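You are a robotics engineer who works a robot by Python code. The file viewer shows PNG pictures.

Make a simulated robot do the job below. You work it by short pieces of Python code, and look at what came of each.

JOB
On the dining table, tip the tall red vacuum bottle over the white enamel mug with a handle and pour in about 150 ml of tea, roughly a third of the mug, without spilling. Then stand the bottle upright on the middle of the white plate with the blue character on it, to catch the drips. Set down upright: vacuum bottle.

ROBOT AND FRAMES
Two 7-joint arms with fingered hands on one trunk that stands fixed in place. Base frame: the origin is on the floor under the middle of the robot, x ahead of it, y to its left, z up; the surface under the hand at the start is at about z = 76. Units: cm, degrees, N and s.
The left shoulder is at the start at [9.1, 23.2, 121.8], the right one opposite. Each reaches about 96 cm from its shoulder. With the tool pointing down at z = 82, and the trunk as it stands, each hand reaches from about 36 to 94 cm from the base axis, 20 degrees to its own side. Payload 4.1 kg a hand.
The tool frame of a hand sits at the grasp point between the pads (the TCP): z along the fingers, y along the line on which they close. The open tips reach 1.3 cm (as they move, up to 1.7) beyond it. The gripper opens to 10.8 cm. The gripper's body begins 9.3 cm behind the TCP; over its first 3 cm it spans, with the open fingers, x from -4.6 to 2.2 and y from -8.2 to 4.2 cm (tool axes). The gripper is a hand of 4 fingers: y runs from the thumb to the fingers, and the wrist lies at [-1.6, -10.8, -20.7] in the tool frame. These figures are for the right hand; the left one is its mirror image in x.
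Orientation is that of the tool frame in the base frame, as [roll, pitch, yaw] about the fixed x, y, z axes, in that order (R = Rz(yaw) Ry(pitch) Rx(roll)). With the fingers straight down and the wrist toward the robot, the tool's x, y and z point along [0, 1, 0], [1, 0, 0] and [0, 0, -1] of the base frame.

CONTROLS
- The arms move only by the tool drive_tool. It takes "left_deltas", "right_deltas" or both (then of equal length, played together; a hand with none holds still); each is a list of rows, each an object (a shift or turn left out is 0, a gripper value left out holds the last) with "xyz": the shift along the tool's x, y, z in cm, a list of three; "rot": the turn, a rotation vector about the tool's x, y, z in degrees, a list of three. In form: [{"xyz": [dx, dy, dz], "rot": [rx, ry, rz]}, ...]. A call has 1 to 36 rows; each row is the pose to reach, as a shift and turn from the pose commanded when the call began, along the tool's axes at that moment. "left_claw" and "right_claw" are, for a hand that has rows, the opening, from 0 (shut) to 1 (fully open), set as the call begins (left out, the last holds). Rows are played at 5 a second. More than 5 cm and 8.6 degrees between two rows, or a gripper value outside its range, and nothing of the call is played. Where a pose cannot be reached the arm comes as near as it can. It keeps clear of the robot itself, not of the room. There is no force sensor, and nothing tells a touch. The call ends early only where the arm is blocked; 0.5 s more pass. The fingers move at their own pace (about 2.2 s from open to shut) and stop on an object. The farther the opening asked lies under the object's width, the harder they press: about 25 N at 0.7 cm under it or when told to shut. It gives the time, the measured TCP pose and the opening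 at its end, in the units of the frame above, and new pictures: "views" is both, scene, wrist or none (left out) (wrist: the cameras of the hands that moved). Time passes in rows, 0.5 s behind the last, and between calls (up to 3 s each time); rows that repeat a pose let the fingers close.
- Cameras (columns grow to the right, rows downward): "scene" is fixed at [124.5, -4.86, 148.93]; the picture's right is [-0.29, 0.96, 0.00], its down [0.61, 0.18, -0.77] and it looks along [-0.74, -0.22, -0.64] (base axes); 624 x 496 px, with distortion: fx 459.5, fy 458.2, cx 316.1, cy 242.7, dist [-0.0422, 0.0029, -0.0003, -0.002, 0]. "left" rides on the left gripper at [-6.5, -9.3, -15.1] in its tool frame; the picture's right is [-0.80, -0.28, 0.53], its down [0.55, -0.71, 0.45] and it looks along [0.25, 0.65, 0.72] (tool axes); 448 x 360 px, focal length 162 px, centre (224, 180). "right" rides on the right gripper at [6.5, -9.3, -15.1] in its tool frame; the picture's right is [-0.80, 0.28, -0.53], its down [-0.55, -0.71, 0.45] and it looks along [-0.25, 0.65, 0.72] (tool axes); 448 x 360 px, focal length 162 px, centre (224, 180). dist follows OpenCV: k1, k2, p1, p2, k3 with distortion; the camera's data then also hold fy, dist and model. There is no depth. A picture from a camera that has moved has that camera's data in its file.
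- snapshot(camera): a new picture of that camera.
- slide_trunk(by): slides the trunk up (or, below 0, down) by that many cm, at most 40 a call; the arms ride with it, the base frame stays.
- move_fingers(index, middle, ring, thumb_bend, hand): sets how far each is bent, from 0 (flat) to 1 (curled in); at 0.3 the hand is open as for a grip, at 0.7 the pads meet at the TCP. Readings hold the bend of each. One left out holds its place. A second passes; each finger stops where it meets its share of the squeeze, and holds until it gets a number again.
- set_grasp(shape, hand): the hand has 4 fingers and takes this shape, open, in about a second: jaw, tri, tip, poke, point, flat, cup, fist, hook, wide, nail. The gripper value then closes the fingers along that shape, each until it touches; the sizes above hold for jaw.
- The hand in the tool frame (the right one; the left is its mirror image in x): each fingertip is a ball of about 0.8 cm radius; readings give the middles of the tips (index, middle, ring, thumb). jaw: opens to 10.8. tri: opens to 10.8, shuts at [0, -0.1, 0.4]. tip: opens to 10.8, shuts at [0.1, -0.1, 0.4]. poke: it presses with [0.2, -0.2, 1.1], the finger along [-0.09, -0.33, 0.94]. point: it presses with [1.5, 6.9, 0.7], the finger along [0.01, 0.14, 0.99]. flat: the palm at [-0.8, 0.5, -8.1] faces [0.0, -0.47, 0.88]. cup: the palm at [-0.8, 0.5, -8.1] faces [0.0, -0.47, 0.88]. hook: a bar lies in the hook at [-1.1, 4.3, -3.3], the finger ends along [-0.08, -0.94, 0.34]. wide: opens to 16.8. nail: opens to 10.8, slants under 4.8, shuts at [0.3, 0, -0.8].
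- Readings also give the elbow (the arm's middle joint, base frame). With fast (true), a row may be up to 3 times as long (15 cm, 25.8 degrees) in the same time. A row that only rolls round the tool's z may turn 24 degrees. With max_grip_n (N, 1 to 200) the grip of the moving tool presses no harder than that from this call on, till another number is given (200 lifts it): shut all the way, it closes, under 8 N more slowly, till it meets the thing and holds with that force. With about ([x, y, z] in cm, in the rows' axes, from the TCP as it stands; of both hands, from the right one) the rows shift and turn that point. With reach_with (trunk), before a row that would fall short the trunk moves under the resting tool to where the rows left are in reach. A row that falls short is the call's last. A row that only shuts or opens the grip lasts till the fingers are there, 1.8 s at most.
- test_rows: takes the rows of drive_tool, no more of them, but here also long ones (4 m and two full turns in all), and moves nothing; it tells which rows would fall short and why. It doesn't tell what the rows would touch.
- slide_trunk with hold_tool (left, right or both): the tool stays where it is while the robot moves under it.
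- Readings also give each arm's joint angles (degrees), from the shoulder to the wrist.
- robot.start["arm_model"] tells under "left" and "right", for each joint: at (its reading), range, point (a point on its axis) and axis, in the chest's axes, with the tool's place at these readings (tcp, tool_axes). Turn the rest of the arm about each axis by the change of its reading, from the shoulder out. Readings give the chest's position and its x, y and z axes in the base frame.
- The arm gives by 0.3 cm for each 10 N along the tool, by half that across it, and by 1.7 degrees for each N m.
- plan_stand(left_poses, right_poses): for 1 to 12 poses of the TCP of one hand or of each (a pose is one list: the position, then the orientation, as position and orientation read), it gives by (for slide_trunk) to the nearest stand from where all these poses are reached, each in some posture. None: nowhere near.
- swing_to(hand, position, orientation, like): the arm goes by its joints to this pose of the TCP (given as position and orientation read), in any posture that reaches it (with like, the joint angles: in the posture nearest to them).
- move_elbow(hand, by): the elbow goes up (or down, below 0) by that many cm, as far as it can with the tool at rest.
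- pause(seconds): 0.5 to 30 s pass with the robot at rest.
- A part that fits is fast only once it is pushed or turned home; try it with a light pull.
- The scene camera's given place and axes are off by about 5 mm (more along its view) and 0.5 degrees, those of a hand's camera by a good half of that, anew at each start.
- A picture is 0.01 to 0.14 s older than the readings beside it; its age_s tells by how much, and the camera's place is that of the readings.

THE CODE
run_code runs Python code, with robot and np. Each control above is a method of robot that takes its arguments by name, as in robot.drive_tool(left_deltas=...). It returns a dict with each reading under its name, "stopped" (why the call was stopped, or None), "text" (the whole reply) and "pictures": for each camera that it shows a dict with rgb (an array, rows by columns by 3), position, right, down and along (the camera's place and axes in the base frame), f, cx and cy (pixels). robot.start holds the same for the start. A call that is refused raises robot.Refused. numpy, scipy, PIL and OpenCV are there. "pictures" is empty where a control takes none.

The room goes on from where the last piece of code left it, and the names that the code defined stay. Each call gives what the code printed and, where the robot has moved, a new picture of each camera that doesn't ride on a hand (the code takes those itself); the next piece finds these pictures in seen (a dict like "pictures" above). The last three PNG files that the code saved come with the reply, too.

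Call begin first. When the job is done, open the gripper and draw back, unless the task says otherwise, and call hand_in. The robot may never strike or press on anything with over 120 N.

Request:
begin()

```text
The code runs in /workdir/runs/start0.
clock: 0.0
left_position: [67.37, -3.81, 107.44]
left_orientation: [-179.9, -0.1, 89.9]
left_finger_gap: 10.78
left_shape: jaw
left_bend: [0.3, 0.3, 0.3, 0.3]
left_fingertips: [[-0.94, 6.08, 0.4], [1.02, 6.22, 0.46], [2.83, 6.19, -0.06], [0.7, -6.15, 0.23]]
left_joint angles: [101.3, 35.4, -80.0, 82.8, -109.2, 75.6, -107.5]
left_elbow: [45.9, 29.35, 132.06]
right_position: [44.21, -53.36, 117.27]
right_orientation: [-179.9, 0.0, 90.0]
right_finger_gap: 10.77
right_shape: jaw
right_bend: [0.3, 0.3, 0.3, 0.3]
right_fingertips: [[0.97, 6.18, 0.43], [-1.0, 6.19, 0.33], [-2.83, 6.1, 0.02], [-0.7, -6.1, 0.21]]
right_joint angles: [18.9, 147.0, -50.5, 112.8, -12.4, 28.3, 138.0]
right_elbow: [2.33, -47.05, 149.63]
trunk travel left (down, up): [-70.0, 24.0]
chest position: [0.39, -0.08, 119.32]
chest axes: [[1.0, 0.0, -0.0033], [0.0, 1.0, 0.0018], [0.0033, -0.0018, 1.0]]
at 0 s; pictures: scene
```

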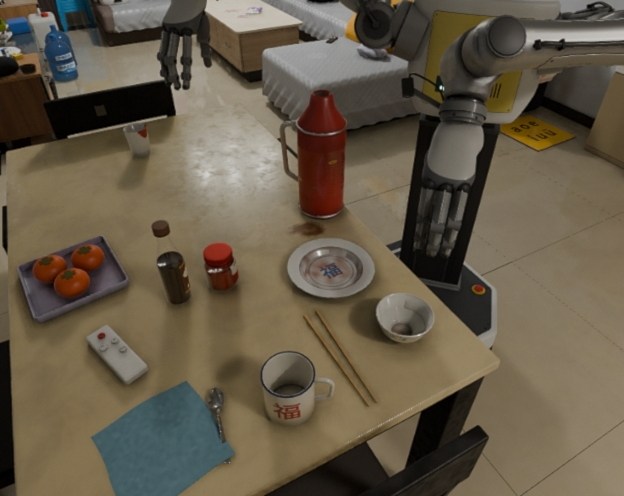

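```python
import numpy as np, cv2
from PIL import Image
print(robot.start.keys())
print(robot.start['arm_model'])
print(robot.start['text'])
s=robot.start['pictures']['scene']
print({k:v for k,v in s.items() if k!='rgb'})
Image.fromarray(s['rgb']).resize((1872,1488),Image.LANCZOS).save('scene_big.png')
for c in ['left','right']:
    r=robot.snapshot(camera=c)
    p=r['pictures'][c]
    print({k:v for k,v in p.items() if k!='rgb'})
    Image.fromarray(p['rgb']).resize((896,720),Image.LANCZOS).save(c+'.png')
```

```text
dict_keys(['stopped', 'text', 'clock', 'left_position', 'left_orientation', 'left_finger_gap', 'left_shape', 'left_bend', 'left_fingertips', 'left_joint angles', 'left_elbow', 'right_position', 'right_orientation', 'right_finger_gap', 'right_shape', 'right_bend', 'right_fingertips', 'right_joint angles', 'right_elbow', 'trunk travel left (down, up)', 'chest position', 'chest axes', 'pictures', 'arm_model'])
{'left': {'at': [101.27, 35.35, -79.96, 82.78, -109.21, 75.64, -107.48], 'range': [[-66.0, 170.0], [-23.0, 147.0], [-147.0, 147.0], [2.0, 144.0], [-164.0, 164.0], [-115.0, 115.0], [-172.0, 172.0]], 'point': [[6.6, 16.78, 0.02], [8.73, 23.37, 2.5], [19.42, 26.17, 5.63], [45.21, 29.66, 12.76], [52.06, 21.04, 13.43], [55.69, -1.67, 9.25], [59.02, -1.68, 4.88]], 'axis': [[0.001, -0.9559, -0.2938], [-0.1986, -0.2882, 0.9368], [-0.9309, -0.2434, -0.2722], [0.249, 0.1223, -0.9608], [-0.3821, 0.924, 0.0186], [0.7585, 0.302, 0.5774], [-0.6061, 0.0018, 0.7954]], 'slides': [False, False, False, False, False, False, False], 'tcp': [66.62, -3.34, -11.38], 'tool_axes': [[-0.0002, 1.0, -0.0025], [1.0, 0.0003, 0.0054], [0.0054, -0.0025, -1.0]]}, 'right': {'at': [18.86, 147.01, -50.48, 112.78, -12.44, 28.3, 138.01], 'range': [[-66.0, 170.0], [-23.0, 147.0], [-147.0, 147.0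], [2.0, 144.0], [-164.0, 164.0], [-115.0, 115.0], [-172.0, 172.0]], 'point': [[6.6, -16.36, 0.08], [7.3, -23.68, 0.21], [4.89, -30.03, 9.47], [1.78, -46.68, 30.48], [10.73, -52.36, 27.45], [32.47, -54.64, 19.15], [35.8, -54.65, 14.77]], 'axis': [[-0.001, -0.9548, 0.2972], [-0.9453, -0.0961, -0.3118], [-0.2097, -0.5533, 0.8062], [0.5701, 0.6007, 0.5605], [0.8136, -0.3179, -0.4868], [0.5321, 0.7446, 0.4031], [0.6053, -0.0016, -0.796]], 'slides': [False, False, False, False, False, False, False], 'tcp': [43.38, -53.06, -1.5], 'tool_axes': [[-0.0006, 1.0, -0.0025], [1.0, 0.0006, 0.0044], [0.0044, -0.0025, -1.0]]}}
clock: 0.0
left_position: [67.37, -3.81, 107.44]
left_orientation: [-179.9, -0.1, 89.9]
left_finger_gap: 10.78
left_shape: jaw
left_bend: [0.3, 0.3, 0.3, 0.3]
left_fingertips: [[-0.94, 6.08, 0.4], [1.02, 6.22, 0.46], [2.83, 6.19, -0.06], [0.7, -6.15, 0.23]]
left_joint angles: [101.3, 35.4, -80.0, 82.8, -109.2, 75.6, -107.5]
left_elbow: [45.9, 29.35, 132.06]
right_position: [44.21, -53.36, 117.27]
right_orientation: [-179.9, 0.0, 90.0]
right_finger_gap: 10.77
right_shape: jaw
right_bend: [0.3, 0.3, 0.3, 0.3]
right_fingertips: [[0.97, 6.18, 0.43], [-1.0, 6.19, 0.33], [-2.83, 6.1, 0.02], [-0.7, -6.1, 0.21]]
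right_joint angles: [18.9, 147.0, -50.5, 112.8, -12.4, 28.3, 138.0]
right_elbow: [2.33, -47.05, 149.63]
trunk travel left (down, up): [-70.0, 24.0]
chest position: [0.39, -0.08, 119.32]
chest axes: [[1.0, 0.0, -0.0033], [0.0, 1.0, 0.0018], [0.0033, -0.0018, 1.0]]
{'position': array([124.5 ,  -4.86, 148.93]), 'right': array([-0.2892,  0.9573,  0.    ]), 'down': array([ 0.611 ,  0.1846, -0.7698]), 'along': array([-0.7369, -0.2226, -0.6383]), 'f': 459.5, 'cx': 316.1, 'cy': 242.7, 'fy': 458.2, 'dist': array([-0.0422,  0.0029, -0.0003, -0.002 ,  0.    ]), 'model': 'radial', 'age_s': 0.098}
{'position': array([ 58.11, -10.34, 122.51]), 'right': array([-0.2833, -0.7979, -0.532 ]), 'down': array([-0.7062,  0.5489, -0.4471]), 'along': array([ 0.6488,  0.249 , -0.719 ]), 'f': 162.3, 'cx': 224.0, 'cy': 180.0, 'age_s': 0.095}
{'position': array([ 35.01, -46.98, 132.27]), 'right': array([ 0.2848, -0.798 ,  0.531 ]), 'down': array([-0.7055, -0.5496, -0.4474]), 'along': array([ 0.6489, -0.2472, -0.7196]), 'f': 162.3, 'cx': 224.0, 'cy': 180.0, 'age_s': 0.103}
at 0 s; pictures: scene_big.png, left.png, right.png
```

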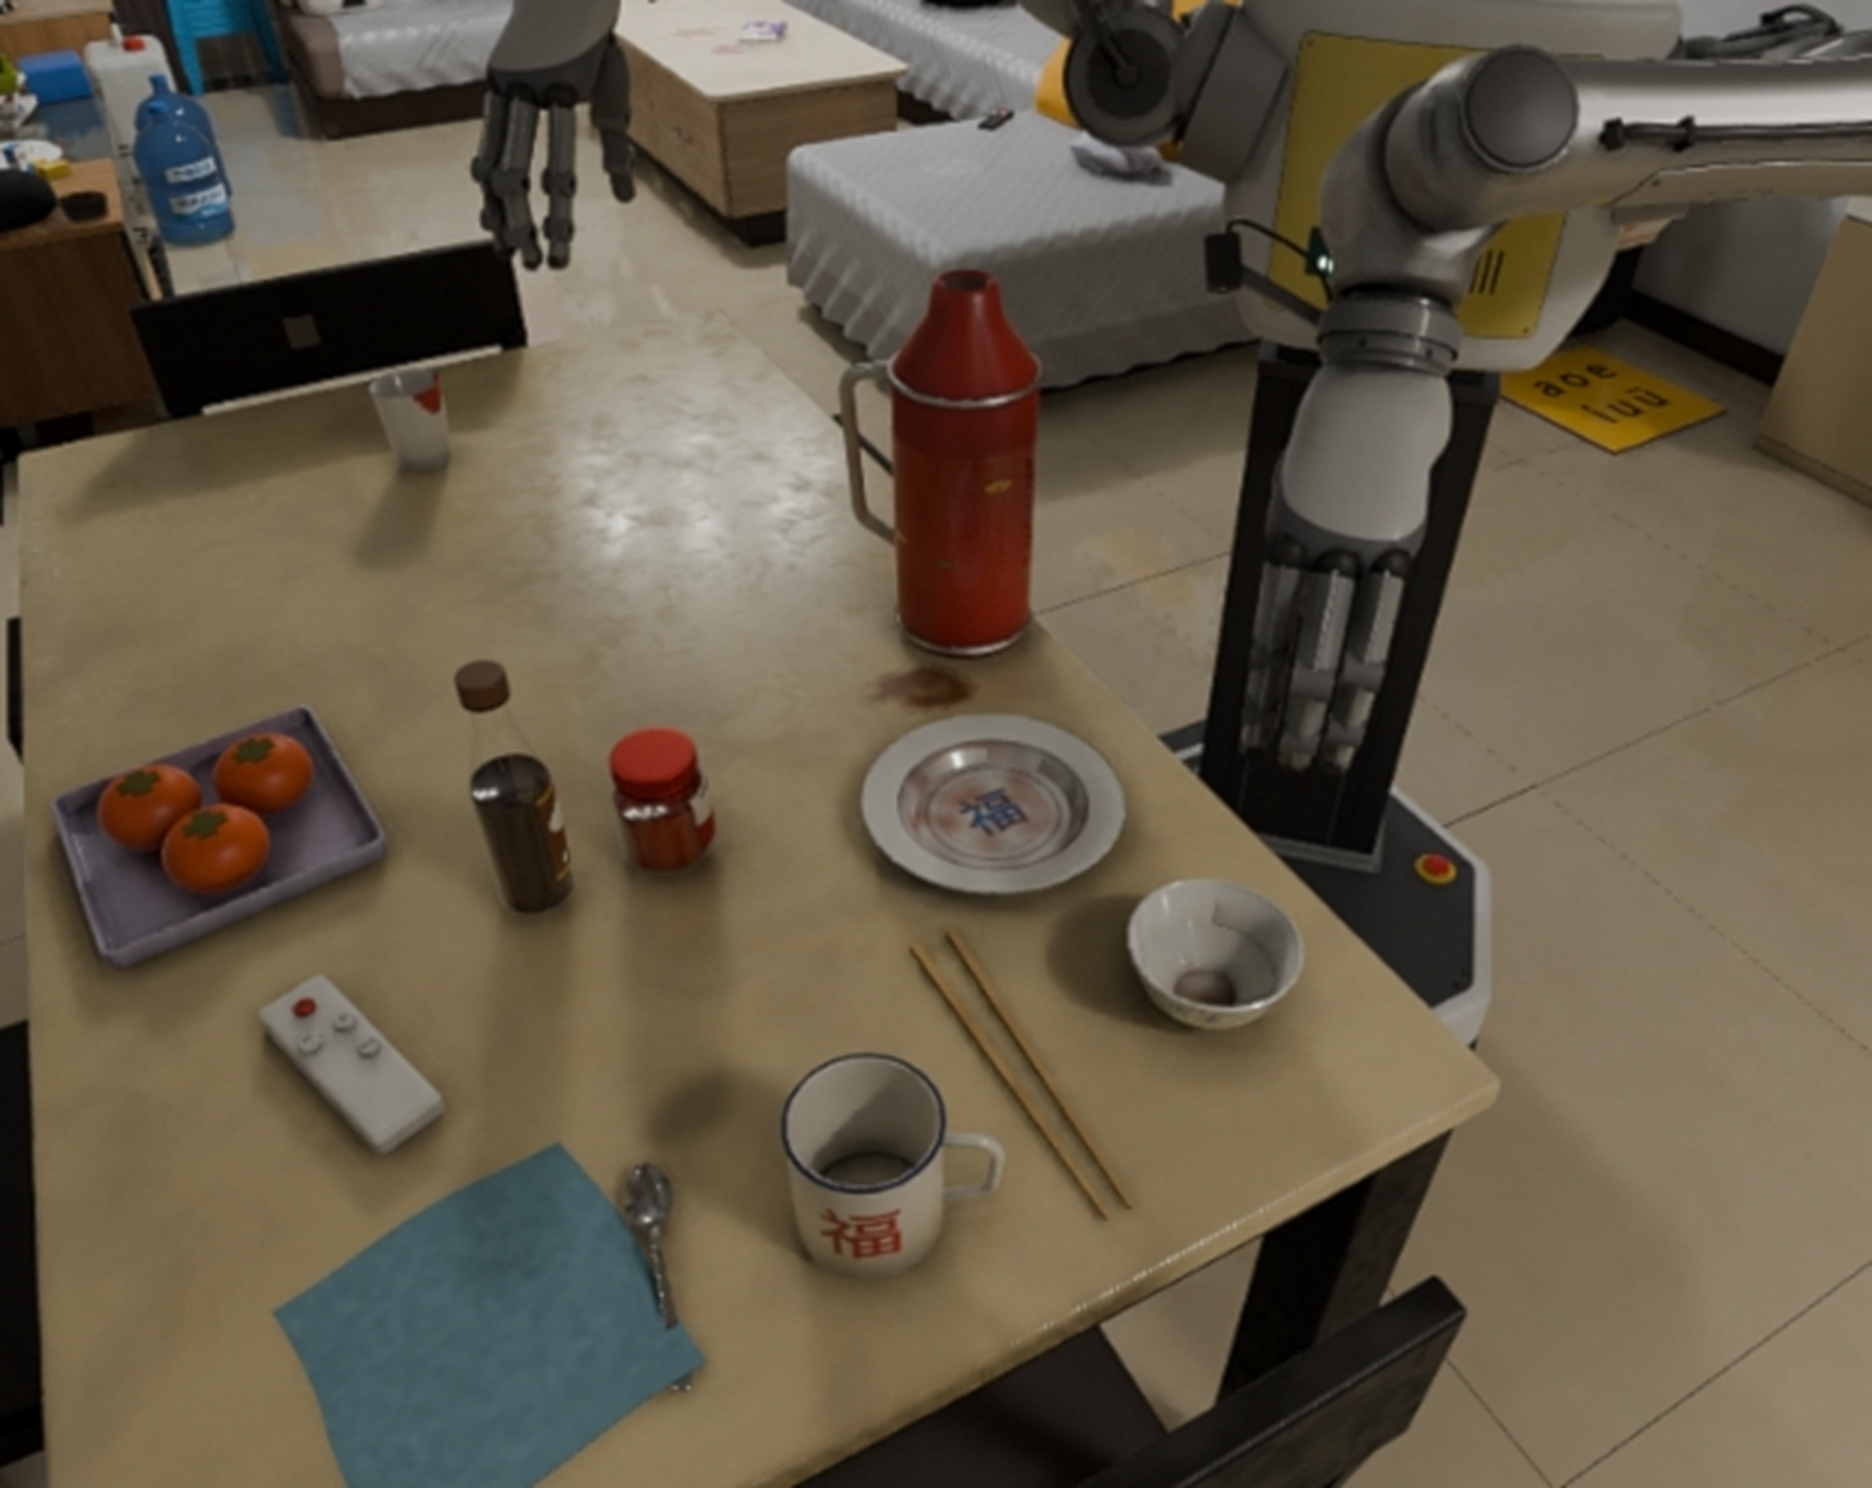

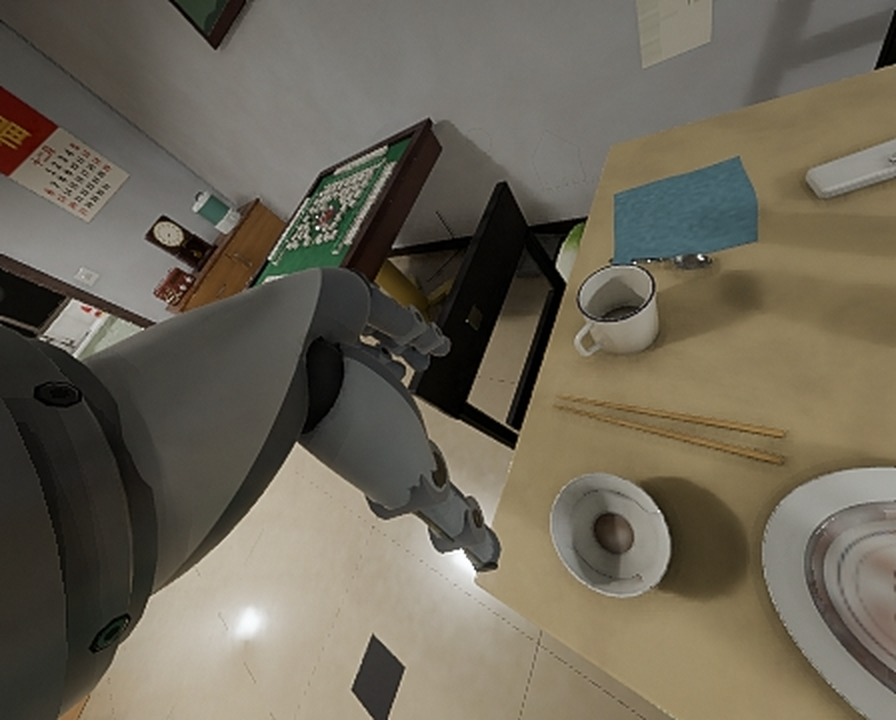

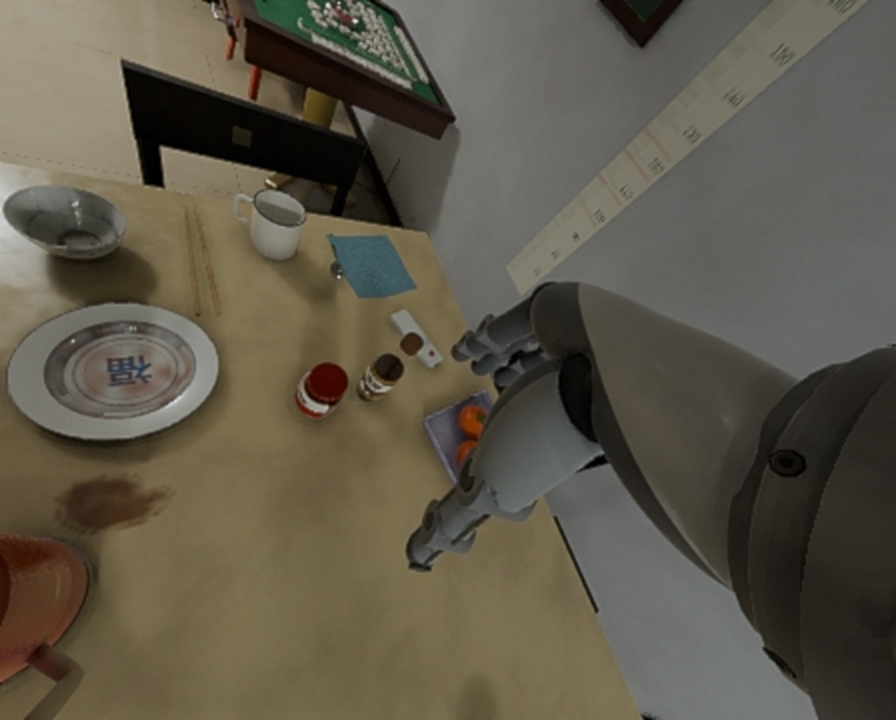

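```python
from scipy.spatial.transform import Rotation as Rot
from scipy.optimize import least_squares
np.set_printoptions(precision=2,suppress=True)
def ray(p,u,v):
    fx=p['f']; fy=p.get('fy',fx)
    if p.get('dist') is not None:
        K=np.array([[fx,0,p['cx']],[0,fy,p['cy']],[0,0,1.]])
        x,y=cv2.undistortPoints(np.array([[[u,v]]],float),K,np.array(p['dist'],float))[0,0]
    else:
        x,y=(u-p['cx'])/fx,(v-p['cy'])/fy
    d=np.array(p['right'])*x+np.array(p['down'])*y+np.array(p['along'])
    return np.array(p['position'],float),d/np.linalg.norm(d)
def onz(p,u,v,z):
    o,d=ray(p,u,v); return o+d*(z-o[2])/d[2]
def proj(p,X):
    X=np.atleast_2d(X)-np.array(p['position'])
    M=np.array([p['right'],p['down'],p['along']])
    c=X@M.T
    x=c[:,0]/c[:,2]; y=c[:,1]/c[:,2]
    if p.get('dist') is not None:
        k1,k2,p1,p2,k3=p['dist']; r2=x*x+y*y
        f=1+k1*r2+k2*r2*r2+k3*r2**3
        x,y=x*f+2*p1*x*y+p2*(r2+2*x*x), y*f+p1*(r2+2*y*y)+2*p2*x*y
    return np.stack([p['f']*x+p['cx'],p.get('fy',p['f'])*y+p['cy']],1)
def tri(obs):
    A=np.zeros((3,3));b=np.zeros(3)
    for p,u,v in obs:
        o,d=ray(p,u,v); M=np.eye(3)-np.outer(d,d); A+=M; b+=M@o
    X=np.linalg.solve(A,b)
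    return X,[float(np.linalg.norm(np.cross(X-ray(p,u,v)[0],ray(p,u,v)[1]))) for p,u,v in obs]
S0=robot.start['pictures']['scene']
L0=robot.snapshot(camera='left')['pictures']['left']
R0=robot.snapshot(camera='right')['pictures']['right']
def s3(u,v): return ((u+.5)/3-.5,(v+.5)/3-.5)
def s2(u,v): return ((u+.5)/2-.5,(v+.5)/2-.5)
print('chop tip a',tri([(S0,*s3(915,945)),(L0,*s2(785,434)),(R0,*s2(219,314))]))
print('chop tip b',tri([(S0,*s3(952,932)),(L0,*s2(783,461)),(R0,*s2(198,314))]))
print('chop tip c',tri([(S0,*s3(1107,1217)),(L0,*s2(560,396))]))
print('plate char',tri([(S0,*s3(993,812)),(R0,*s2(129,371))]))
print('mug rim centre',tri([(S0,*s3(864,1122)),(L0,*s2(616,293)),(R0,*s2(280,207))]))
print('table corner',tri([(S0,*s3(1497,1083)),(L0,*s2(476,583))]))
print('cloth',tri([(S0,*s3(559,1144)),(L0,*s2(757,243)),(R0,*s2(359,297))]))
print('bottle base front', onz(S0,*s3(965,655),76), onz(S0,*s3(897,620),76), onz(S0,*s3(1031,620),76))
for n,uv in dict(corner=(1497,1083),e=(1040,620),f=(720,310),g=(20,455),h=(50,1480),i=(800,1480),cup=(425,460),soy=(535,890),jar=(668,850),bowl=(1210,1000)).items(): print(n,onz(S0,*s3(*uv),76))
def crop(p,box,k,name):
    im=Image.fromarray(p['rgb']).crop(box); im=im.resize((im.width*k,im.height*k),Image.BICUBIC); im.save(name)
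crop(S0,(260,75,380,235),8,'b.png')
crop(S0,(245,335,345,435),10,'m.png')
```

```text
chop tip a (array([ 64.52, -25.54,  76.85]), [0.13932812220745414, 0.12789088526260609, 0.16002494559963248])
chop tip b (array([ 62.57, -23.51,  76.81]), [0.15541646830193356, 0.0629102237648184, 0.18039256006743978])
chop tip c (array([80.91, -8.58, 76.79]), [0.07821678179334213, 0.07821678179334673])
plate char (array([ 50.15, -23.98,  77.05]), [0.1372598753917382, 0.13725987539173204])
mug rim centre (array([ 84.56, -21.65,  85.79]), [0.03128806787900073, 0.038548016074431, 0.030382314434768652])
table corner (array([64.23, 13.57, 76.22]), [0.18061640552404923, 0.18061640552404792])
cloth (array([ 85.65, -41.17,  76.54]), [0.1144111630302349, 0.1739524687619903, 0.079715984071286])
bottle base front [ 30.02 -31.95  76.  ] [ 26.65 -39.43  76.  ] [ 23.09 -27.66  76.  ]
corner [64.15 13.45 76.  ]
e [ 22.85 -26.87  76.  ]
f [-34.12 -84.34  76.  ]
g [  24.26 -143.45   76.  ]
h [110.91 -56.6   76.  ]
i [ 99.35 -20.26  76.  ]
cup [ 12.62 -98.5   76.  ]
soy [ 66.66 -53.83  76.  ]
jar [ 60.05 -46.37  76.  ]
bowl [62.61 -5.24 76.  ]
at 0 s; pictures: b.png, m.png
```

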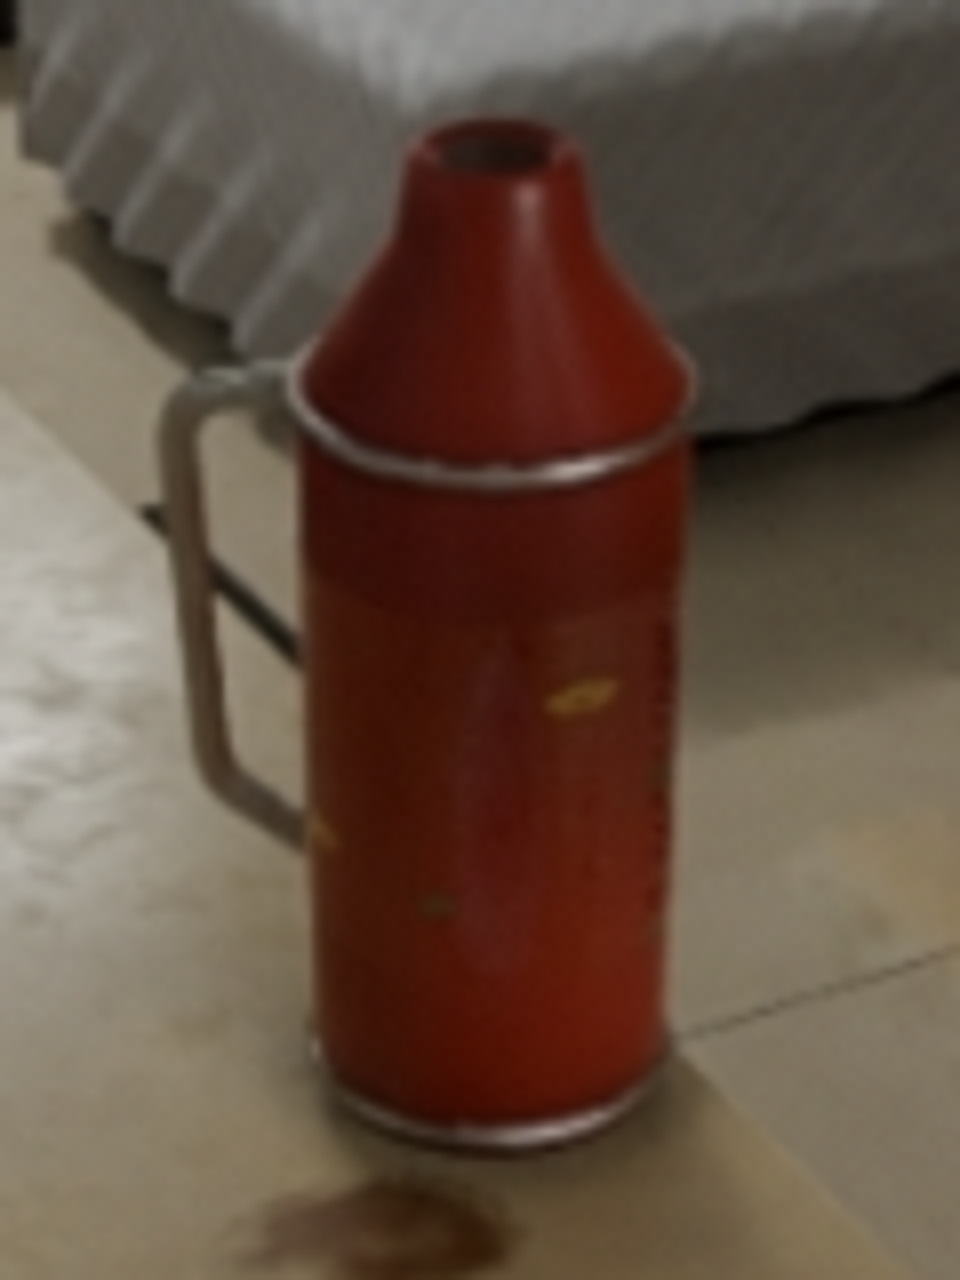

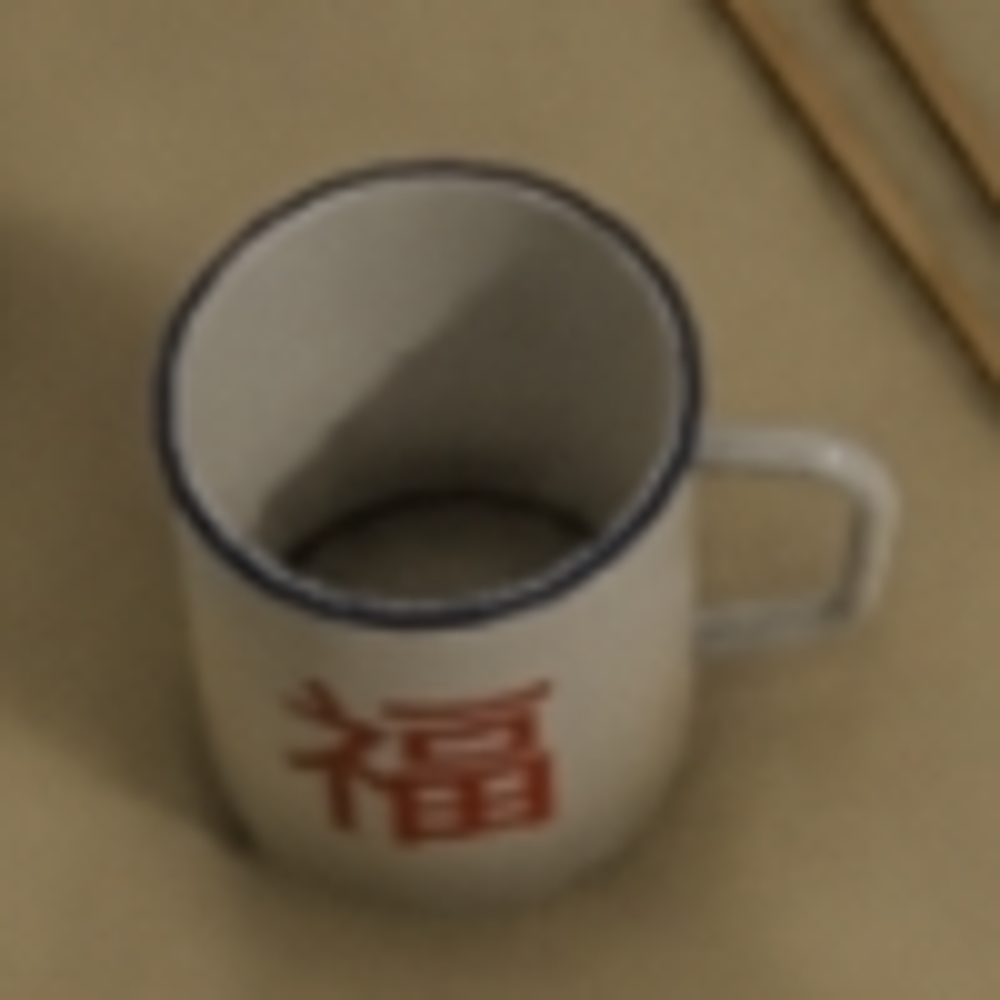

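```python
def cp(box,k):
    return lambda u,v:(box[0]+(u+.5)/k-.5,box[1]+(v+.5)/k-.5)
cb=cp((260,75),8); cm=cp((245,335),10)
def fitcirc(p,pts,z):
    P=np.array([onz(p,u,v,z)[:2] for u,v in pts])
    r=least_squares(lambda x:np.linalg.norm(P-x[:2],axis=1)-x[2],[*P.mean(0),4])
    return r.x,np.abs(r.fun).max()
base=[cb(*a) for a in [(310,1050),(330,1092),(400,1130),(490,1143),(580,1130),(640,1095),(670,1050)]]
print('base',fitcirc(S0,base,76.6))
sh=[cb(*a) for a in [(293,385),(320,430),(400,467),(490,478),(580,467),(660,432),(693,385)]]
for z in [98,99,100,101,102,103]: print(z,fitcirc(S0,sh,z))
mo=[cb(*a) for a in [(412,155),(440,128),(497,118),(555,128),(580,155),(555,180),(497,190),(440,180)]]
for z in [107,108,109,110,111]: print(z,fitcirc(S0,mo,z))
mg=[cm(*a) for a in [(160,400),(200,275),(300,195),(440,165),(570,200),(665,290),(695,400),(655,515),(540,597),(410,620),(280,585),(190,500)]]
for z in [85.5,85.8,86]: print(z,fitcirc(S0,mg,z))
pl=[s3(*a) for a in [(862,800),(900,742),(990,714),(1080,738),(1125,805),(1085,868),(990,893),(900,865)]]
for z in [77,78,79]: print('plate',z,fitcirc(S0,pl,z))
crop(R0,(0,230,100,360),8,'r.png')
```

```text
base (array([ 24.68, -33.72,   6.21]), np.float64(0.07308185892959607))
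98 (array([ 19.45, -35.27,   6.32]), np.float64(0.16502084638674486))
99 (array([ 21.51, -34.68,   6.19]), np.float64(0.16178069625182268))
100 (array([ 23.57, -34.08,   6.07]), np.float64(0.15854054597373146))
101 (array([ 25.64, -33.48,   5.94]), np.float64(0.1553003959589434))
102 (array([ 27.7 , -32.88,   5.82]), np.float64(0.15206024576371835))
103 (array([ 29.76, -32.29,   5.7 ]), np.float64(0.14882009561092246))
107 (array([ 22.64, -34.23,   2.64]), np.float64(0.16889412350429422))
108 (array([ 25.07, -33.53,   2.57]), np.float64(0.1648661213678526))
109 (array([ 27.5 , -32.83,   2.51]), np.float64(0.16083811918904756))
110 (array([ 29.93, -32.13,   2.45]), np.float64(0.15681011711221782))
111 (array([ 32.36, -31.43,   2.38]), np.float64(0.15278211494665994))
85.5 (array([ 84.24, -21.86,   4.32]), np.float64(0.11443167385546449))
85.8 (array([ 84.43, -21.78,   4.3 ]), np.float64(0.11389045521004171))
86 (array([ 84.55, -21.73,   4.28]), np.float64(0.1135296426043153))
plate 77 (array([ 48.38, -24.27,  10.11]), np.float64(0.16909534657265013))
plate 78 (array([ 49.44, -24.  ,   9.97]), np.float64(0.1667445146723665))
plate 79 (array([ 50.5 , -23.73,   9.83]), np.float64(0.1643936827367689))
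at 0 s; pictures: r.png
```

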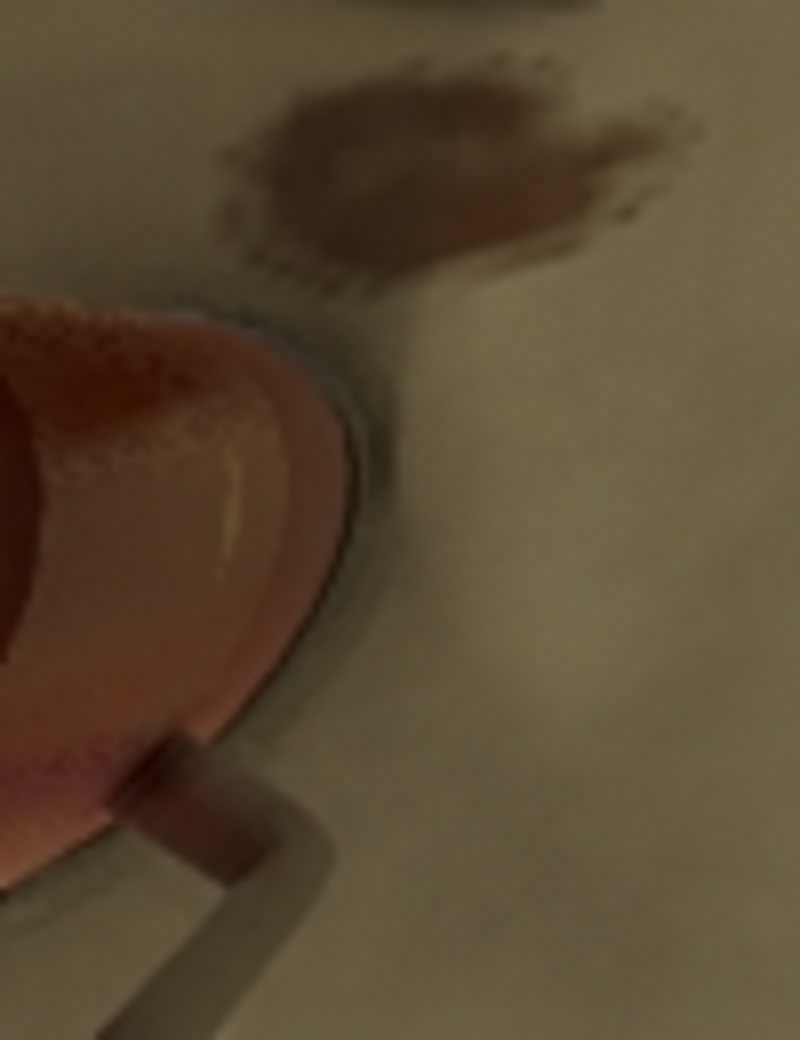

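```python
cr=cp((0,230),8)
print('handle low corner',tri([(S0,*cb(215,780)),(R0,*cr(300,850))]))
print('handle low attach',tri([(S0,*cb(305,840)),(R0,*cr(145,775))]))
AM=robot.start['arm_model']
def fk(side,q,chest=np.array([0.39,-0.08,119.32]),full=False):
    m=AM[side]; T=np.eye(4); pts=[];axs=[]
    for i in range(7):
        a=np.array(m['axis'][i]);a/=np.linalg.norm(a);p=np.array(m['point'][i])
        pts.append(T[:3,:3]@p+T[:3,3]);axs.append(T[:3,:3]@a)
        R=Rot.from_rotvec(a*np.radians(q[i]-m['at'][i])).as_matrix()
        A=np.eye(4);A[:3,:3]=R;A[:3,3]=p-R@p
        T=T@A
    C=np.array(robot.start['chest axes']).T
    P=C@(T[:3,:3]@np.array(m['tcp'])+T[:3,3])+chest
    R=C@T[:3,:3]@np.array(m['tool_axes']).T
    if full: return P,R,np.array(pts)@C.T+chest,np.array(axs)@C.T
    return P,R
for s in ['left','right']:
    P,R,pts,_=fk(s,robot.start[s+'_joint angles'],full=True); print(P,Rot.from_matrix(R).as_euler('xyz',degrees=True)); print(pts)
def ik(side,P,R,q0,dz=0,iters=60):
    q=np.array(q0,float); rg=np.array(AM[side]['range']); ch=np.array([0.39,-0.08,119.32+dz])
    for it in range(iters):
        p,r,pts,axs=fk(side,q,ch,True)
        e=np.r_[P-p,Rot.from_matrix(R@r.T).as_rotvec()*30]
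        if np.linalg.norm(e)<0.02: break
        J=np.vstack([np.cross(axs,p-pts).T,axs.T*30])
        n=np.linalg.norm(e)
        if n>12: e=e*12/n
        dq=np.degrees(J.T@np.linalg.solve(J@J.T+2*np.eye(6),e))
        q=np.clip(q+dq,rg[:,0]+1,rg[:,1]-1)
    return q,np.linalg.norm(e),pts
# chest extents from picture
for n,uv in dict(chest_bl=(1255,335),chest_br=(1540,370),chest_r=(1620,230),col_l=(1260,350),col_r=(1497,375)).items():
    o,d=ray(S0,*s3(*uv))
    print(n,[o+d*(x-o[0])/d[0] for x in (0,6,12)])
for n,uv in dict(chair_top1=(1437,1278),chair_top2=(1100,1480)).items():
    print(n,[onz(S0,*s3(*uv),z) for z in (80,85,90)])
print(tri([(S0,*s3(1445,1290)),(R0,*s2(122,62))]))
```

```text
handle low corner (array([ 25.52, -43.07,  85.6 ]), [0.09189829440763575, 0.09189829440762635])
handle low attach (array([ 25.66, -39.76,  83.99]), [0.06879264520227042, 0.06879264520227281])
[ 66.99  -3.36 107.73] [179.85   0.03  90.01]
[[  6.99  16.7  119.35]
 [  9.13  23.29 121.83]
 [ 19.82  26.09 124.94]
 [ 45.63  29.58 132.01]
 [ 52.49  20.96 132.64]
 [ 56.12  -1.73 128.4 ]
 [ 59.43  -1.74 124.02]]
[ 43.77 -53.12 117.59] [179.91  -0.01  90.03]
[[  6.99 -16.44 119.35]
 [  7.69 -23.76 119.46]
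 [  5.31 -30.13 128.72]
 [  2.26 -46.82 149.7 ]
 [ 11.2  -52.49 146.63]
 [ 32.92 -54.75 138.26]
 [ 36.23 -54.75 133.88]]
chest_bl [array([  0.  , -12.75,  95.93]), array([  6.  , -12.37,  98.49]), array([ 12.  , -11.99, 101.04])]
chest_br [array([ 0.  , 12.7 , 96.08]), array([ 6.  , 11.85, 98.62]), array([ 12.  ,  11.  , 101.17])]
chest_r [array([  0.  ,  15.85, 109.09]), array([  6.  ,  14.85, 111.01]), array([ 12.  ,  13.86, 112.93])]
col_l [array([  0.  , -12.09,  94.53]), array([  6.  , -11.74,  97.16]), array([ 12.  , -11.4 ,  99.78])]
col_r [array([ 0.  ,  9.2 , 95.08]), array([ 6.  ,  8.53, 97.68]), array([ 12.  ,   7.85, 100.27])]
chair_top1 [array([81.45,  9.37, 80.  ]), array([84.57,  8.34, 85.  ]), array([87.69,  7.31, 90.  ])]
chair_top2 [array([96.63, -5.74, 80.  ]), array([98.65, -5.67, 85.  ]), array([100.67,  -5.61,  90.  ])]
(array([87.37,  7.96, 88.66]), [0.0059374839095367215, 0.005937483909530113])
at 0 s; pictures: none, as the robot has not moved
```

```python
def Rside(phi,tilt=0,pitch=0):
    z=np.array([np.cos(np.radians(phi)),np.sin(np.radians(phi)),0]); x=np.array([0,0,-1.]); y=np.cross(z,x)
    R=np.stack([x,y,z],1)
    # tilt: bottle top (-x) goes toward +y
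    return R@Rot.from_rotvec([0,0,-np.radians(tilt)]).as_matrix()
print(Rside(-90,30)@np.array([-1,0,0]))
def eul(R): return Rot.from_matrix(R).as_euler('xyz',degrees=True)
rng=np.random.default_rng(0)
def sols(side,P,R,dz=0,n=25):
    rg=np.array(AM[side]['range']); out=[]
    for i in range(n):
        q0=rng.uniform(rg[:,0],rg[:,1]) if i else robot.start[side+'_joint angles']
        q,e,pts=ik(side,P,R,q0,dz,80)
        if e<0.1: out.append((np.min(np.minimum(q-rg[:,0],rg[:,1]-q)),q,pts,i))
    return out
for phi in (-90,-105,-120,-135):
    R=Rside(phi); P=np.array([24.9,-33.6,90])+R[:,2]*2
    o=sols('left',P,R)
    print('phi',phi,len(o))
    for m,q,pts,i in sorted(o,key=lambda a:-a[0])[:3]+[a for a in o if a[3]==0]: print('  ',i,round(m),q.round(),'elbow',pts[3].round(),'wrist',pts[5].round())
    print(robot.plan_stand(left_poses=[[*P,*eul(R)]])['text'])
```

```text
[0.5  0.   0.87]
phi -90 11
   20 17 [ 47.  -6. -98. 110. 136.  74.  -9.] elbow [33. 13. 92.] wrist [ 14. -15.  88.]
   23 16 [ -6.  -6. -67. 109. 148.  24. -67.] elbow [ 5. 17. 82.] wrist [ 14. -15.  88.]
   8 8 [  66.  -15. -124.   94.  -38.  -88. -151.] elbow [ 37.   7. 100.] wrist [ 14. -15.  88.]
solution.py:74: UserWarning: Gimbal lock detected. Setting third angle to zero since it is not possible to uniquely determine all angles.
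by: 10.0
phi -105 14
   19 23 [ 49.  -0. -94. 111. 141.  53.  -8.] elbow [35. 17. 93.] wrist [ 19. -13.  88.]
   13 19 [  63.   -4. -103.  111.  141.   66.    6.] elbow [ 39.  12. 100.] wrist [ 19. -13.  88.]
   7 18 [  7.  -3. -80.  93. -59. -16. 154.] elbow [12. 19. 82.] wrist [ 19. -13.  88.]
   0 1 [   3.   -3.  -63.  100. -163.   15. -105.] elbow [11. 19. 81.] wrist [ 19. -13.  88.]
by: 0.0
phi -120 19
   8 21 [ 53.   4. -91. 109. 143.  33.  -4.] elbow [38. 19. 96.] wrist [ 25. -12.  88.]
   21 11 [  87.  -12. -130.   91.  -53.  -67. -121.] elbow [ 41.   5. 112.] wrist [ 25. -12.  88.]
   7 11 [  90.  -12. -117.  108.  139.   70.   39.] elbow [ 41.   4. 114.] wrist [ 25. -12.  88.]
   0 1 [  30.    3.  -72.   98. -163.   11.  -78.] elbow [27. 21. 86.] wrist [ 25. -12.  88.]
by: 0.0
phi -135 14
   24 26 [ 33.   3. -87.  98.  12.  -4. 109.] elbow [28. 21. 87.] wrist [ 30. -13.  88.]
   4 26 [ 33.   3. -87.  97.   4.  -2. 117.] elbow [28. 21. 87.] wrist [ 30. -13.  88.]
   18 26 [ 33.   3. -87.  94.  -9.   1. 131.] elbow [28. 21. 87.] wrist [ 30. -13.  88.]
   0 24 [  53.    4.  -86.   88. -140.   -8.  -79.] elbow [38. 19. 96.] wrist [ 30. -13.  88.]
by: 0.0
at 0 s; pictures: scene
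```

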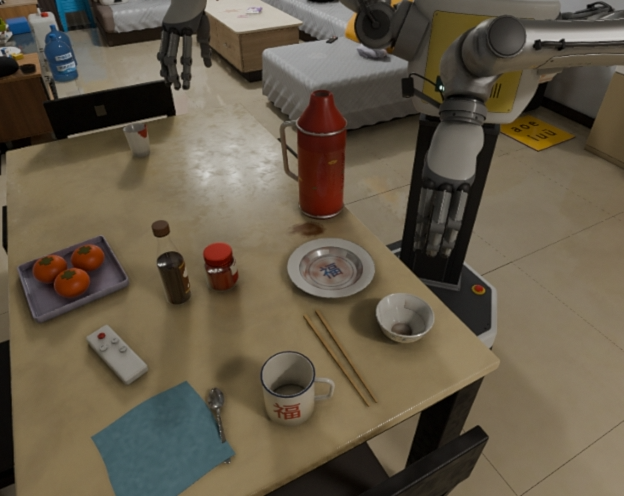

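```python
import warnings; warnings.filterwarnings('ignore')
BOT=np.array([24.9,-33.6,76.3]); MUG=np.array([84.5,-21.7,85.8]); PL=np.array([50.1,-23.9,77.0])
def pose_from_lip(lip,phi,tilt,liptool=np.array([-18,2.0,-2.0])):
    R=Rside(phi,tilt); return lip-R@liptool,R
def simpath(side,q,poses,dz=0,verbose=True):
    rg=np.array(AM[side]['range'])
    P0,R0_=fk(side,q,np.array([0.39,-0.08,119.32+dz]))
    for name,P,R in poses:
        rv=Rot.from_matrix(R@R0_.T).as_rotvec(); n=int(max(np.linalg.norm(P-P0)/3,np.degrees(np.linalg.norm(rv))/5))+1
        me=0;mj=0
        for k in range(1,n+1):
            q1,e,pts=ik(side,P0+(P-P0)*k/n,Rot.from_rotvec(rv*k/n).as_matrix()@R0_,q,dz); me=max(me,e); mj=max(mj,np.abs(q1-q).max()); q=q1
        P0,R0_=P,R
        if verbose: print('   ',name,q.round(),'err',round(me,2),'step',round(mj),'elb',pts[3].round(),'wr',pts[5].round())
    return q
for phig,q0 in [(-115,[53,4,-91,109,143,33,-4]),(-115,[60,0,-100,90,-40,-40,-170]),(-115,[30,0,-90,92,-40,-20,150])]:
  for phip in (-75,-90,-105):
    R=Rside(phig); P=BOT+[0,0,13.7]+R[:,2]*2
    q,e,_=ik('left',P,R,q0,0,200)
    print(phig,phip,q.round(),e)
    ps=[('lift',P+[0,0,8],R),('pre',np.array([60,-22,98.]),Rside(phip))]
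    for t,z in ((45,105),(70,92),(90,89),(115,89)):
        ps.append((f't{t}',*pose_from_lip(np.array([83,-21.7,z]),phip,t)))
    simpath('left',q,ps)
```

```text
-115 -75 [ 51.   3. -92. 110. 143.  39.  -7.] 0.0018840873695107065
    lift [ 60.   3. -86. 118. 156.  47. -11.] err 0.0 step 4 elb [ 41.  17. 100.] wr [ 23. -12.  96.]
    pre [ 59.  21. -72. 105. 155.  53.  -5.] err 0.0 step 3 elb [ 42.  29. 102.] wr [44. -5. 96.]
    t45 [ 118.  -14. -146.   75.  163.   37.  129.] err 9.63 step 28 elb [ 38.  -1. 128.] wr [ 56. -11. 101.]
    t70 [ 110.   -8. -139.   76.  154.   27.  150.] err 3.75 step 6 elb [ 41.   3. 125.] wr [ 56. -10.  97.]
    t90 [ 103.    7. -119.   78.  134.    8.  163.] err 0.01 step 6 elb [ 46.  12. 125.] wr [ 59.  -9. 102.]
    t115 [ 88.  16. -83.  68. 131. -31. 161.] err 0.01 step 8 elb [ 47.  20. 119.] wr [ 66.  -7. 109.]
-115 -90 [ 51.   3. -92. 110. 143.  39.  -7.] 0.0018840873695107065
    lift [ 60.   3. -86. 118. 156.  47. -11.] err 0.0 step 4 elb [ 41.  17. 100.] wr [ 23. -12.  96.]
    pre [ 62.  25. -73. 101. 154.  32.   3.] err 0.0 step 3 elb [ 43.  31. 105.] wr [49. -1. 96.]
    t45 [  94.   17. -107.   78.  163.   13.   74.] err 0.02 step 11 elb [ 47.  20. 122.] wr [ 60.  -3. 100.]
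    t70 [  91.   15. -108.   74.  163.   -2.   93.] err 0.02 step 5 elb [ 47.  19. 120.] wr [60. -3. 97.]
    t90 [  93.   16. -104.   71.  163.  -20.  109.] err 0.02 step 5 elb [ 47.  19. 122.] wr [ 63.  -3. 102.]
    t115 [ 93.  14. -92.  52. 163. -52. 128.] err 0.02 step 5 elb [ 47.  18. 122.] wr [ 71.  -3. 109.]
-115 -105 [ 51.   3. -92. 110. 143.  39.  -7.] 0.0018840873695107065
    lift [ 60.   3. -86. 118. 156.  47. -11.] err 0.0 step 4 elb [ 41.  17. 100.] wr [ 23. -12.  96.]
    pre [ 62.  26. -69.  93. 147.   8.   9.] err 0.0 step 4 elb [ 43.  32. 105.] wr [55.  1. 96.]
    t45 [ 84.  23. -93.  69. 163. -14.  53.] err 0.02 step 6 elb [ 47.  25. 117.] wr [ 66.   2. 100.]
    t70 [  85.   19. -100.   65.  163.  -27.   75.] err 0.02 step 5 elb [ 47.  23. 117.] wr [66.  2. 97.]
    t90 [ 89.  18. -99.  59. 163. -45.  94.] err 0.01 step 5 elb [ 47.  21. 119.] wr [ 69.   1. 102.]
    t115 [ 91.   4. -89.  22. 161. -84. 114.] err 0.02 step 12 elb [ 46.  12. 119.] wr [ 76.  -0. 109.]
-115 -75 [  46.    2. -101.   92.  -67.  -34. -157.] 0.0027845314021755834
    lift [  53.    2.  -99.  104.  -49.  -41. -171.] err 0.01 step 7 elb [38. 18. 95.] wr [ 23. -12.  96.]
    pre [  54.   19.  -83.   91.  -45.  -48. -165.] err 0.0 step 2 elb [40. 28. 98.] wr [44. -5. 96.]
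    t45 [  64.   11.  -80.   75.    4.  -32. -160.] err 0.0 step 6 elb [ 43.  22. 103.] wr [ 56. -10. 100.]
    t70 [  64.   11.  -84.   77.   27.  -27. -157.] err 0.0 step 5 elb [ 43.  21. 103.] wr [ 56. -10.  97.]
    t90 [  75.   15.  -88.   81.   60.  -21. -159.] err 0.01 step 9 elb [ 46.  22. 110.] wr [ 59.  -9. 102.]
    t115 [  68.   10.  -53.   72.   90.  -51. -171.] err 6.99 step 15 elb [ 45.  20. 107.] wr [ 66.  -7. 109.]
-115 -90 [  46.    2. -101.   92.  -67.  -34. -157.] 0.0027845314021755834
    lift [  53.    2.  -99.  104.  -49.  -41. -171.] err 0.01 step 7 elb [38. 18. 95.] wr [ 23. -12.  96.]
    pre [  53.   22.  -76.   85.  -61.  -23. -150.] err 0.0 step 3 elb [40. 31. 99.] wr [49. -1. 96.]
    t45 [  72.   20.  -93.   72.  -10.   -6. -138.] err 0.0 step 6 elb [ 46.  26. 109.] wr [ 60.  -3. 100.]
    t70 [  77.   19. -105.   72.    6.    4. -126.] err 0.0 step 4 elb [ 46.  25. 111.] wr [60. -3. 97.]
    t90 [  88.   18. -116.   71.   19.   20. -110.] err 0.0 step 5 elb [ 47.  22. 118.] wr [ 63.  -3. 102.]
    t115 [  97.   13. -128.   55.   29.   53.  -86.] err 0.0 step 6 elb [ 47.  17. 123.] wr [ 71.  -3. 109.]
-115 -105 [  46.    2. -101.   92.  -67.  -34. -157.] 0.0027845314021755834
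    lift [  53.    2.  -99.  104.  -49.  -41. -171.] err 0.01 step 7 elb [38. 18. 95.] wr [ 23. -12.  96.]
    pre [  38.    9.  -44.   74.  -68.   19. -168.] err 0.01 step 9 elb [33. 25. 90.] wr [55.  1. 96.]
    t45 [  59.   17.  -62.   54.  -59.   34. -121.] err 0.0 step 7 elb [ 43.  26. 102.] wr [ 66.   2. 100.]
    t70 [  61.   17.  -70.   51.  -55.   45. -103.] err 0.0 step 5 elb [ 43.  26. 103.] wr [66.  2. 97.]
    t90 [ 68.  16. -73.  45. -49.  59. -87.] err 0.0 step 4 elb [ 45.  24. 106.] wr [ 69.   1. 102.]
    t115 [  83.    2. -114.   10.    2.   90.  -80.] err 0.04 step 41 elb [ 45.  13. 112.] wr [ 76.  -0. 109.]
-115 -75 [ 17.  -0. -82.  94. -48. -11. 153.] 0.0004569891422344839
    lift [ 31.   0. -88. 106. -37. -29. 154.] err 0.0 step 6 elb [27. 20. 86.] wr [ 23. -12.  96.]
    pre [ 31.   6. -57.  91. -44. -31. 161.] err 0.0 step 3 elb [29. 23. 87.] wr [44. -5. 96.]
    t45 [ 49.   1. -56.  76.  10. -39. 164.] err 0.0 step 6 elb [37. 18. 95.] wr [ 56. -10. 100.]
    t70 [ 47.   1. -56.  77.  30. -43. 167.] err 0.0 step 4 elb [36. 18. 94.] wr [ 56. -10.  97.]
    t90 [ 52.   2. -50.  79.  51. -52. 170.] err 0.0 step 5 elb [38. 18. 96.] wr [ 59.  -9. 102.]
    t115 [ 59.  -3. -29.  70.  69. -70. 171.] err 0.07 step 5 elb [ 40.  14. 101.] wr [ 66.  -7. 109.]
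-115 -90 [ 17.  -0. -82.  94. -48. -11. 153.] 0.0004569891422344839
    lift [ 31.   0. -88. 106. -37. -29. 154.] err 0.0 step 6 elb [27. 20. 86.] wr [ 23. -12.  96.]
    pre [ 37.  12. -58.  88. -33. -14. 159.] err 0.0 step 3 elb [32. 27. 90.] wr [49. -1. 96.]
    t45 [ 63.  19. -78.  80.  28. -18. 171.] err 0.02 step 8 elb [ 43.  27. 104.] wr [ 60.  -3. 100.]
    t70 [ 71.  20. -90.  82.  61. -15. 170.] err 0.02 step 8 elb [ 45.  26. 108.] wr [60. -3. 97.]
    t90 [ 78.  20. -84.  79. 109. -26. 146.] err 0.02 step 21 elb [ 47.  25. 113.] wr [ 63.  -3. 102.]
    t115 [ 80.  15. -68.  59. 129. -57. 144.] err 0.0 step 6 elb [ 47.  21. 115.] wr [ 71.  -3. 109.]
-115 -105 [ 17.  -0. -82.  94. -48. -11. 153.] 0.0004569891422344839
    lift [ 31.   0. -88. 106. -37. -29. 154.] err 0.0 step 6 elb [27. 20. 86.] wr [ 23. -12.  96.]
    pre [ 44.  16. -61.  81. -23.   5. 158.] err 0.0 step 4 elb [36. 28. 94.] wr [55.  1. 96.]
    t45 [  80.   24. -105.   74.   44.   13.  171.] err 0.02 step 10 elb [ 47.  27. 115.] wr [ 66.   2. 100.]
    t70 [ 100.    7. -146.   74.   82.   42.  171.] err 7.36 step 16 elb [ 46.  14. 123.] wr [65.  1. 98.]
    t90 [ 106.    5. -146.   74.   76.   53.  171.] err 12.0 step 3 elb [ 45.  11. 127.] wr [ 65.  -3. 103.]
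    t115 [ 111.    4. -146.   67.   72.   69.  171.] err 12.0 step 3 elb [ 44.  10. 129.] wr [ 68.  -6. 110.]
at 0 s; pictures: none, as the robot has not moved
```

```python
def meas(r,side): return np.array(r[side+'_position']),Rot.from_euler('xyz',r[side+'_orientation'],degrees=True).as_matrix()
CMD={s:meas(robot.start,s) for s in ('left','right')}
LAST=robot.start
def mkrows(side,poses,step=2.5,astep=5,interp=True,ease=True):
    P0,R0_=CMD[side]; Pc,Rc=P0,R0_; out=[]
    for P,R in poses:
        P=np.array(P,float)
        rv=Rot.from_matrix(R@Rc.T).as_rotvec()
        m=max(np.linalg.norm(P-Pc)/step,np.degrees(np.linalg.norm(rv))/astep)
        n=max(1,int(np.ceil(m*(1.5 if ease else 1)))) if interp else 1
        for k in range(1,n+1):
            s=k/n
            if ease and interp: s=s*s*(3-2*s)
            out.append((Pc+(P-Pc)*s,Rot.from_rotvec(rv*s).as_matrix()@Rc))
        Pc,Rc=P,R
    return out
def rel(side,ps):
    P0,R0_=CMD[side]
    return [{'xyz':[float(a) for a in R0_.T@(P-P0)],'rot':[float(a) for a in np.degrees(Rot.from_matrix(R0_.T@R).as_rotvec())]} for P,R in ps]
def play(side,ps,claw=None,views='none',**kw):
    global LAST
    for i in range(0,len(ps),36):
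        ch=ps[i:i+36]; a={side+'_deltas':rel(side,ch)}
        if claw is not None: a[side+'_claw']=claw
        if views!='none' and i+36>=len(ps): a['views']=views
        r=robot.drive_tool(**a,**kw); LAST=r
        if r['stopped']:
            print('STOPPED',r['stopped'],r['text']); CMD[side]=meas(r,side); raise RuntimeError('stopped')
        CMD[side]=ch[-1]
    return r
def rep(side,r=None):
    r=r or LAST
    P,R=meas(r,side); Pc,Rc=CMD[side]
    print(side,'t',r['clock'],'P',P,'dP',P-Pc,'dR',np.degrees(Rot.from_matrix(R@Rc.T).as_rotvec()),'q',r[side+'_joint angles'],'elb',r[side+'_elbow'],'gap',r[side+'_finger_gap'],'chest',r['chest position'])
def go(side,poses,step=2.5,astep=5,claw=None,views='none',**kw):
    r=play(side,mkrows(side,poses,step,astep),claw,views,**kw); rep(side); return r
def test(side,poses):
    print(robot.test_rows(**{side+'_deltas':rel(side,[(np.array(P,float),R) for P,R in poses])})['text'])
def snap(c): return robot.snapshot(camera=c)['pictures'][c]
def save(p,name,k=2): Image.fromarray(p['rgb']).resize((p['rgb'].shape[1]*k,p['rgb'].shape[0]*k),Image.BICUBIC).save(name)
Rd=CMD['right'][1]
test('right',[([34.2,-40,117],Rd)])
```

```text
right hand would fall short: row 1 (row 1: joint 2, 7 at its end (1 is at the shoulder); short by 6.2 cm and 0.0 degrees; another posture of the arm reaches the last pose; with reach_with the robot looks for a place from which the rows are in reach)
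right fingertips at the last pose, as now bent (base frame): [[40.1, -39.1, 116.7], [40.2, -41.0, 116.7], [40.2, -42.8, 117.1], [27.9, -40.7, 116.9]]
at 0 s; pictures: scene
```

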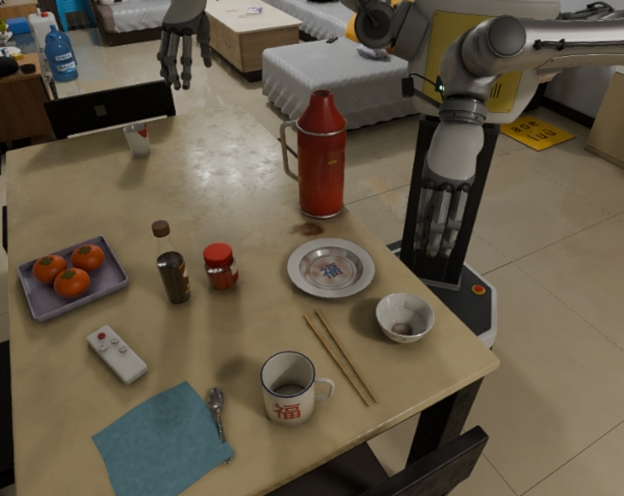

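```python
phig=-115
Rg=Rside(phig); Pg=BOT+[0,0,13.7]+Rg[:,2]*2
pre=Pg-Rg[:,2]*18
print(Pg,pre)
ps=[('a',np.array([45,-8,102.]),Rg),('pre',pre,Rg),('g',Pg,Rg),('lift',Pg+[0,0,8],Rg),('c',np.array([60,-22,98.]),Rside(-95))]
for t,z in ((45,105),(70,92),(90,89),(112,89)):
    ps.append((f't{t}',*pose_from_lip(np.array([83,-21.7,z]),-95,t)))
simpath('left',np.array(robot.start['left_joint angles']),ps)
for n in (1,3,5,7,9): test('left',[(P,R) for _,P,R in ps[:n]])
```

```text
[ 24.05 -35.41  90.  ] [ 31.66 -19.1   90.  ]
    a [  28.   36.  -48.  109.  -65.   20. -159.] err 0.02 step 13 elb [27. 43. 92.] wr [ 44.  15. 100.]
    pre [  13.   21.  -62.  105.  -78.   11. -171.] err 0.01 step 4 elb [18. 34. 84.] wr [31.  4. 88.]
    g [  32.    2.  -90.   92.  -68.  -21. -171.] err 0.02 step 10 elb [27. 21. 86.] wr [ 23. -12.  88.]
    lift [  53.    2.  -99.  104.  -49.  -41. -171.] err 0.02 step 9 elb [38. 18. 95.] wr [ 23. -12.  96.]
    c [  48.   20.  -64.   81.  -77.   -8. -142.] err 0.02 step 7 elb [38. 30. 96.] wr [51. -0. 96.]
    t45 [  70.   21.  -89.   66.  -30.    6. -124.] err 0.0 step 9 elb [ 45.  27. 108.] wr [ 62.  -1. 100.]
    t70 [  73.   20.  -99.   65.  -19.   16. -109.] err 0.0 step 3 elb [ 46.  26. 109.] wr [62. -1. 97.]
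    t90 [  81.   20. -105.   62.   -9.   32.  -94.] err 0.0 step 4 elb [ 47.  24. 114.] wr [ 65.  -1. 102.]
    t112 [  88.   15. -111.   47.    2.   57.  -78.] err 0.0 step 6 elb [ 47.  20. 118.] wr [ 71.  -2. 108.]
every row is in reach
left fingertips at the last pose, as now bent (base frame): [[50.2, -10.8, 103.0], [50.3, -10.8, 101.1], [50.5, -10.5, 99.3], [39.3, -5.5, 101.4]]
every row is in reach
left fingertips at the last pose, as now bent (base frame): [[29.4, -38.3, 91.0], [29.5, -38.3, 89.1], [29.6, -37.9, 87.3], [18.4, -32.9, 89.4]]
every row is in reach
left fingertips at the last pose, as now bent (base frame): [[65.9, -22.7, 99.0], [66.0, -22.8, 97.1], [66.1, -22.4, 95.3], [53.8, -21.5, 97.4]]
every row is in reach
left fingertips at the last pose, as now bent (base frame): [[68.1, -22.7, 82.4], [66.4, -22.5, 81.7], [64.7, -22.0, 81.1], [62.4, -21.9, 93.3]]
every row is in reach
left fingertips at the last pose, as now bent (base frame): [[65.4, -22.4, 91.7], [63.6, -22.2, 92.3], [62.0, -21.7, 93.0], [68.5, -22.4, 103.6]]
at 0 s; pictures: scene
```

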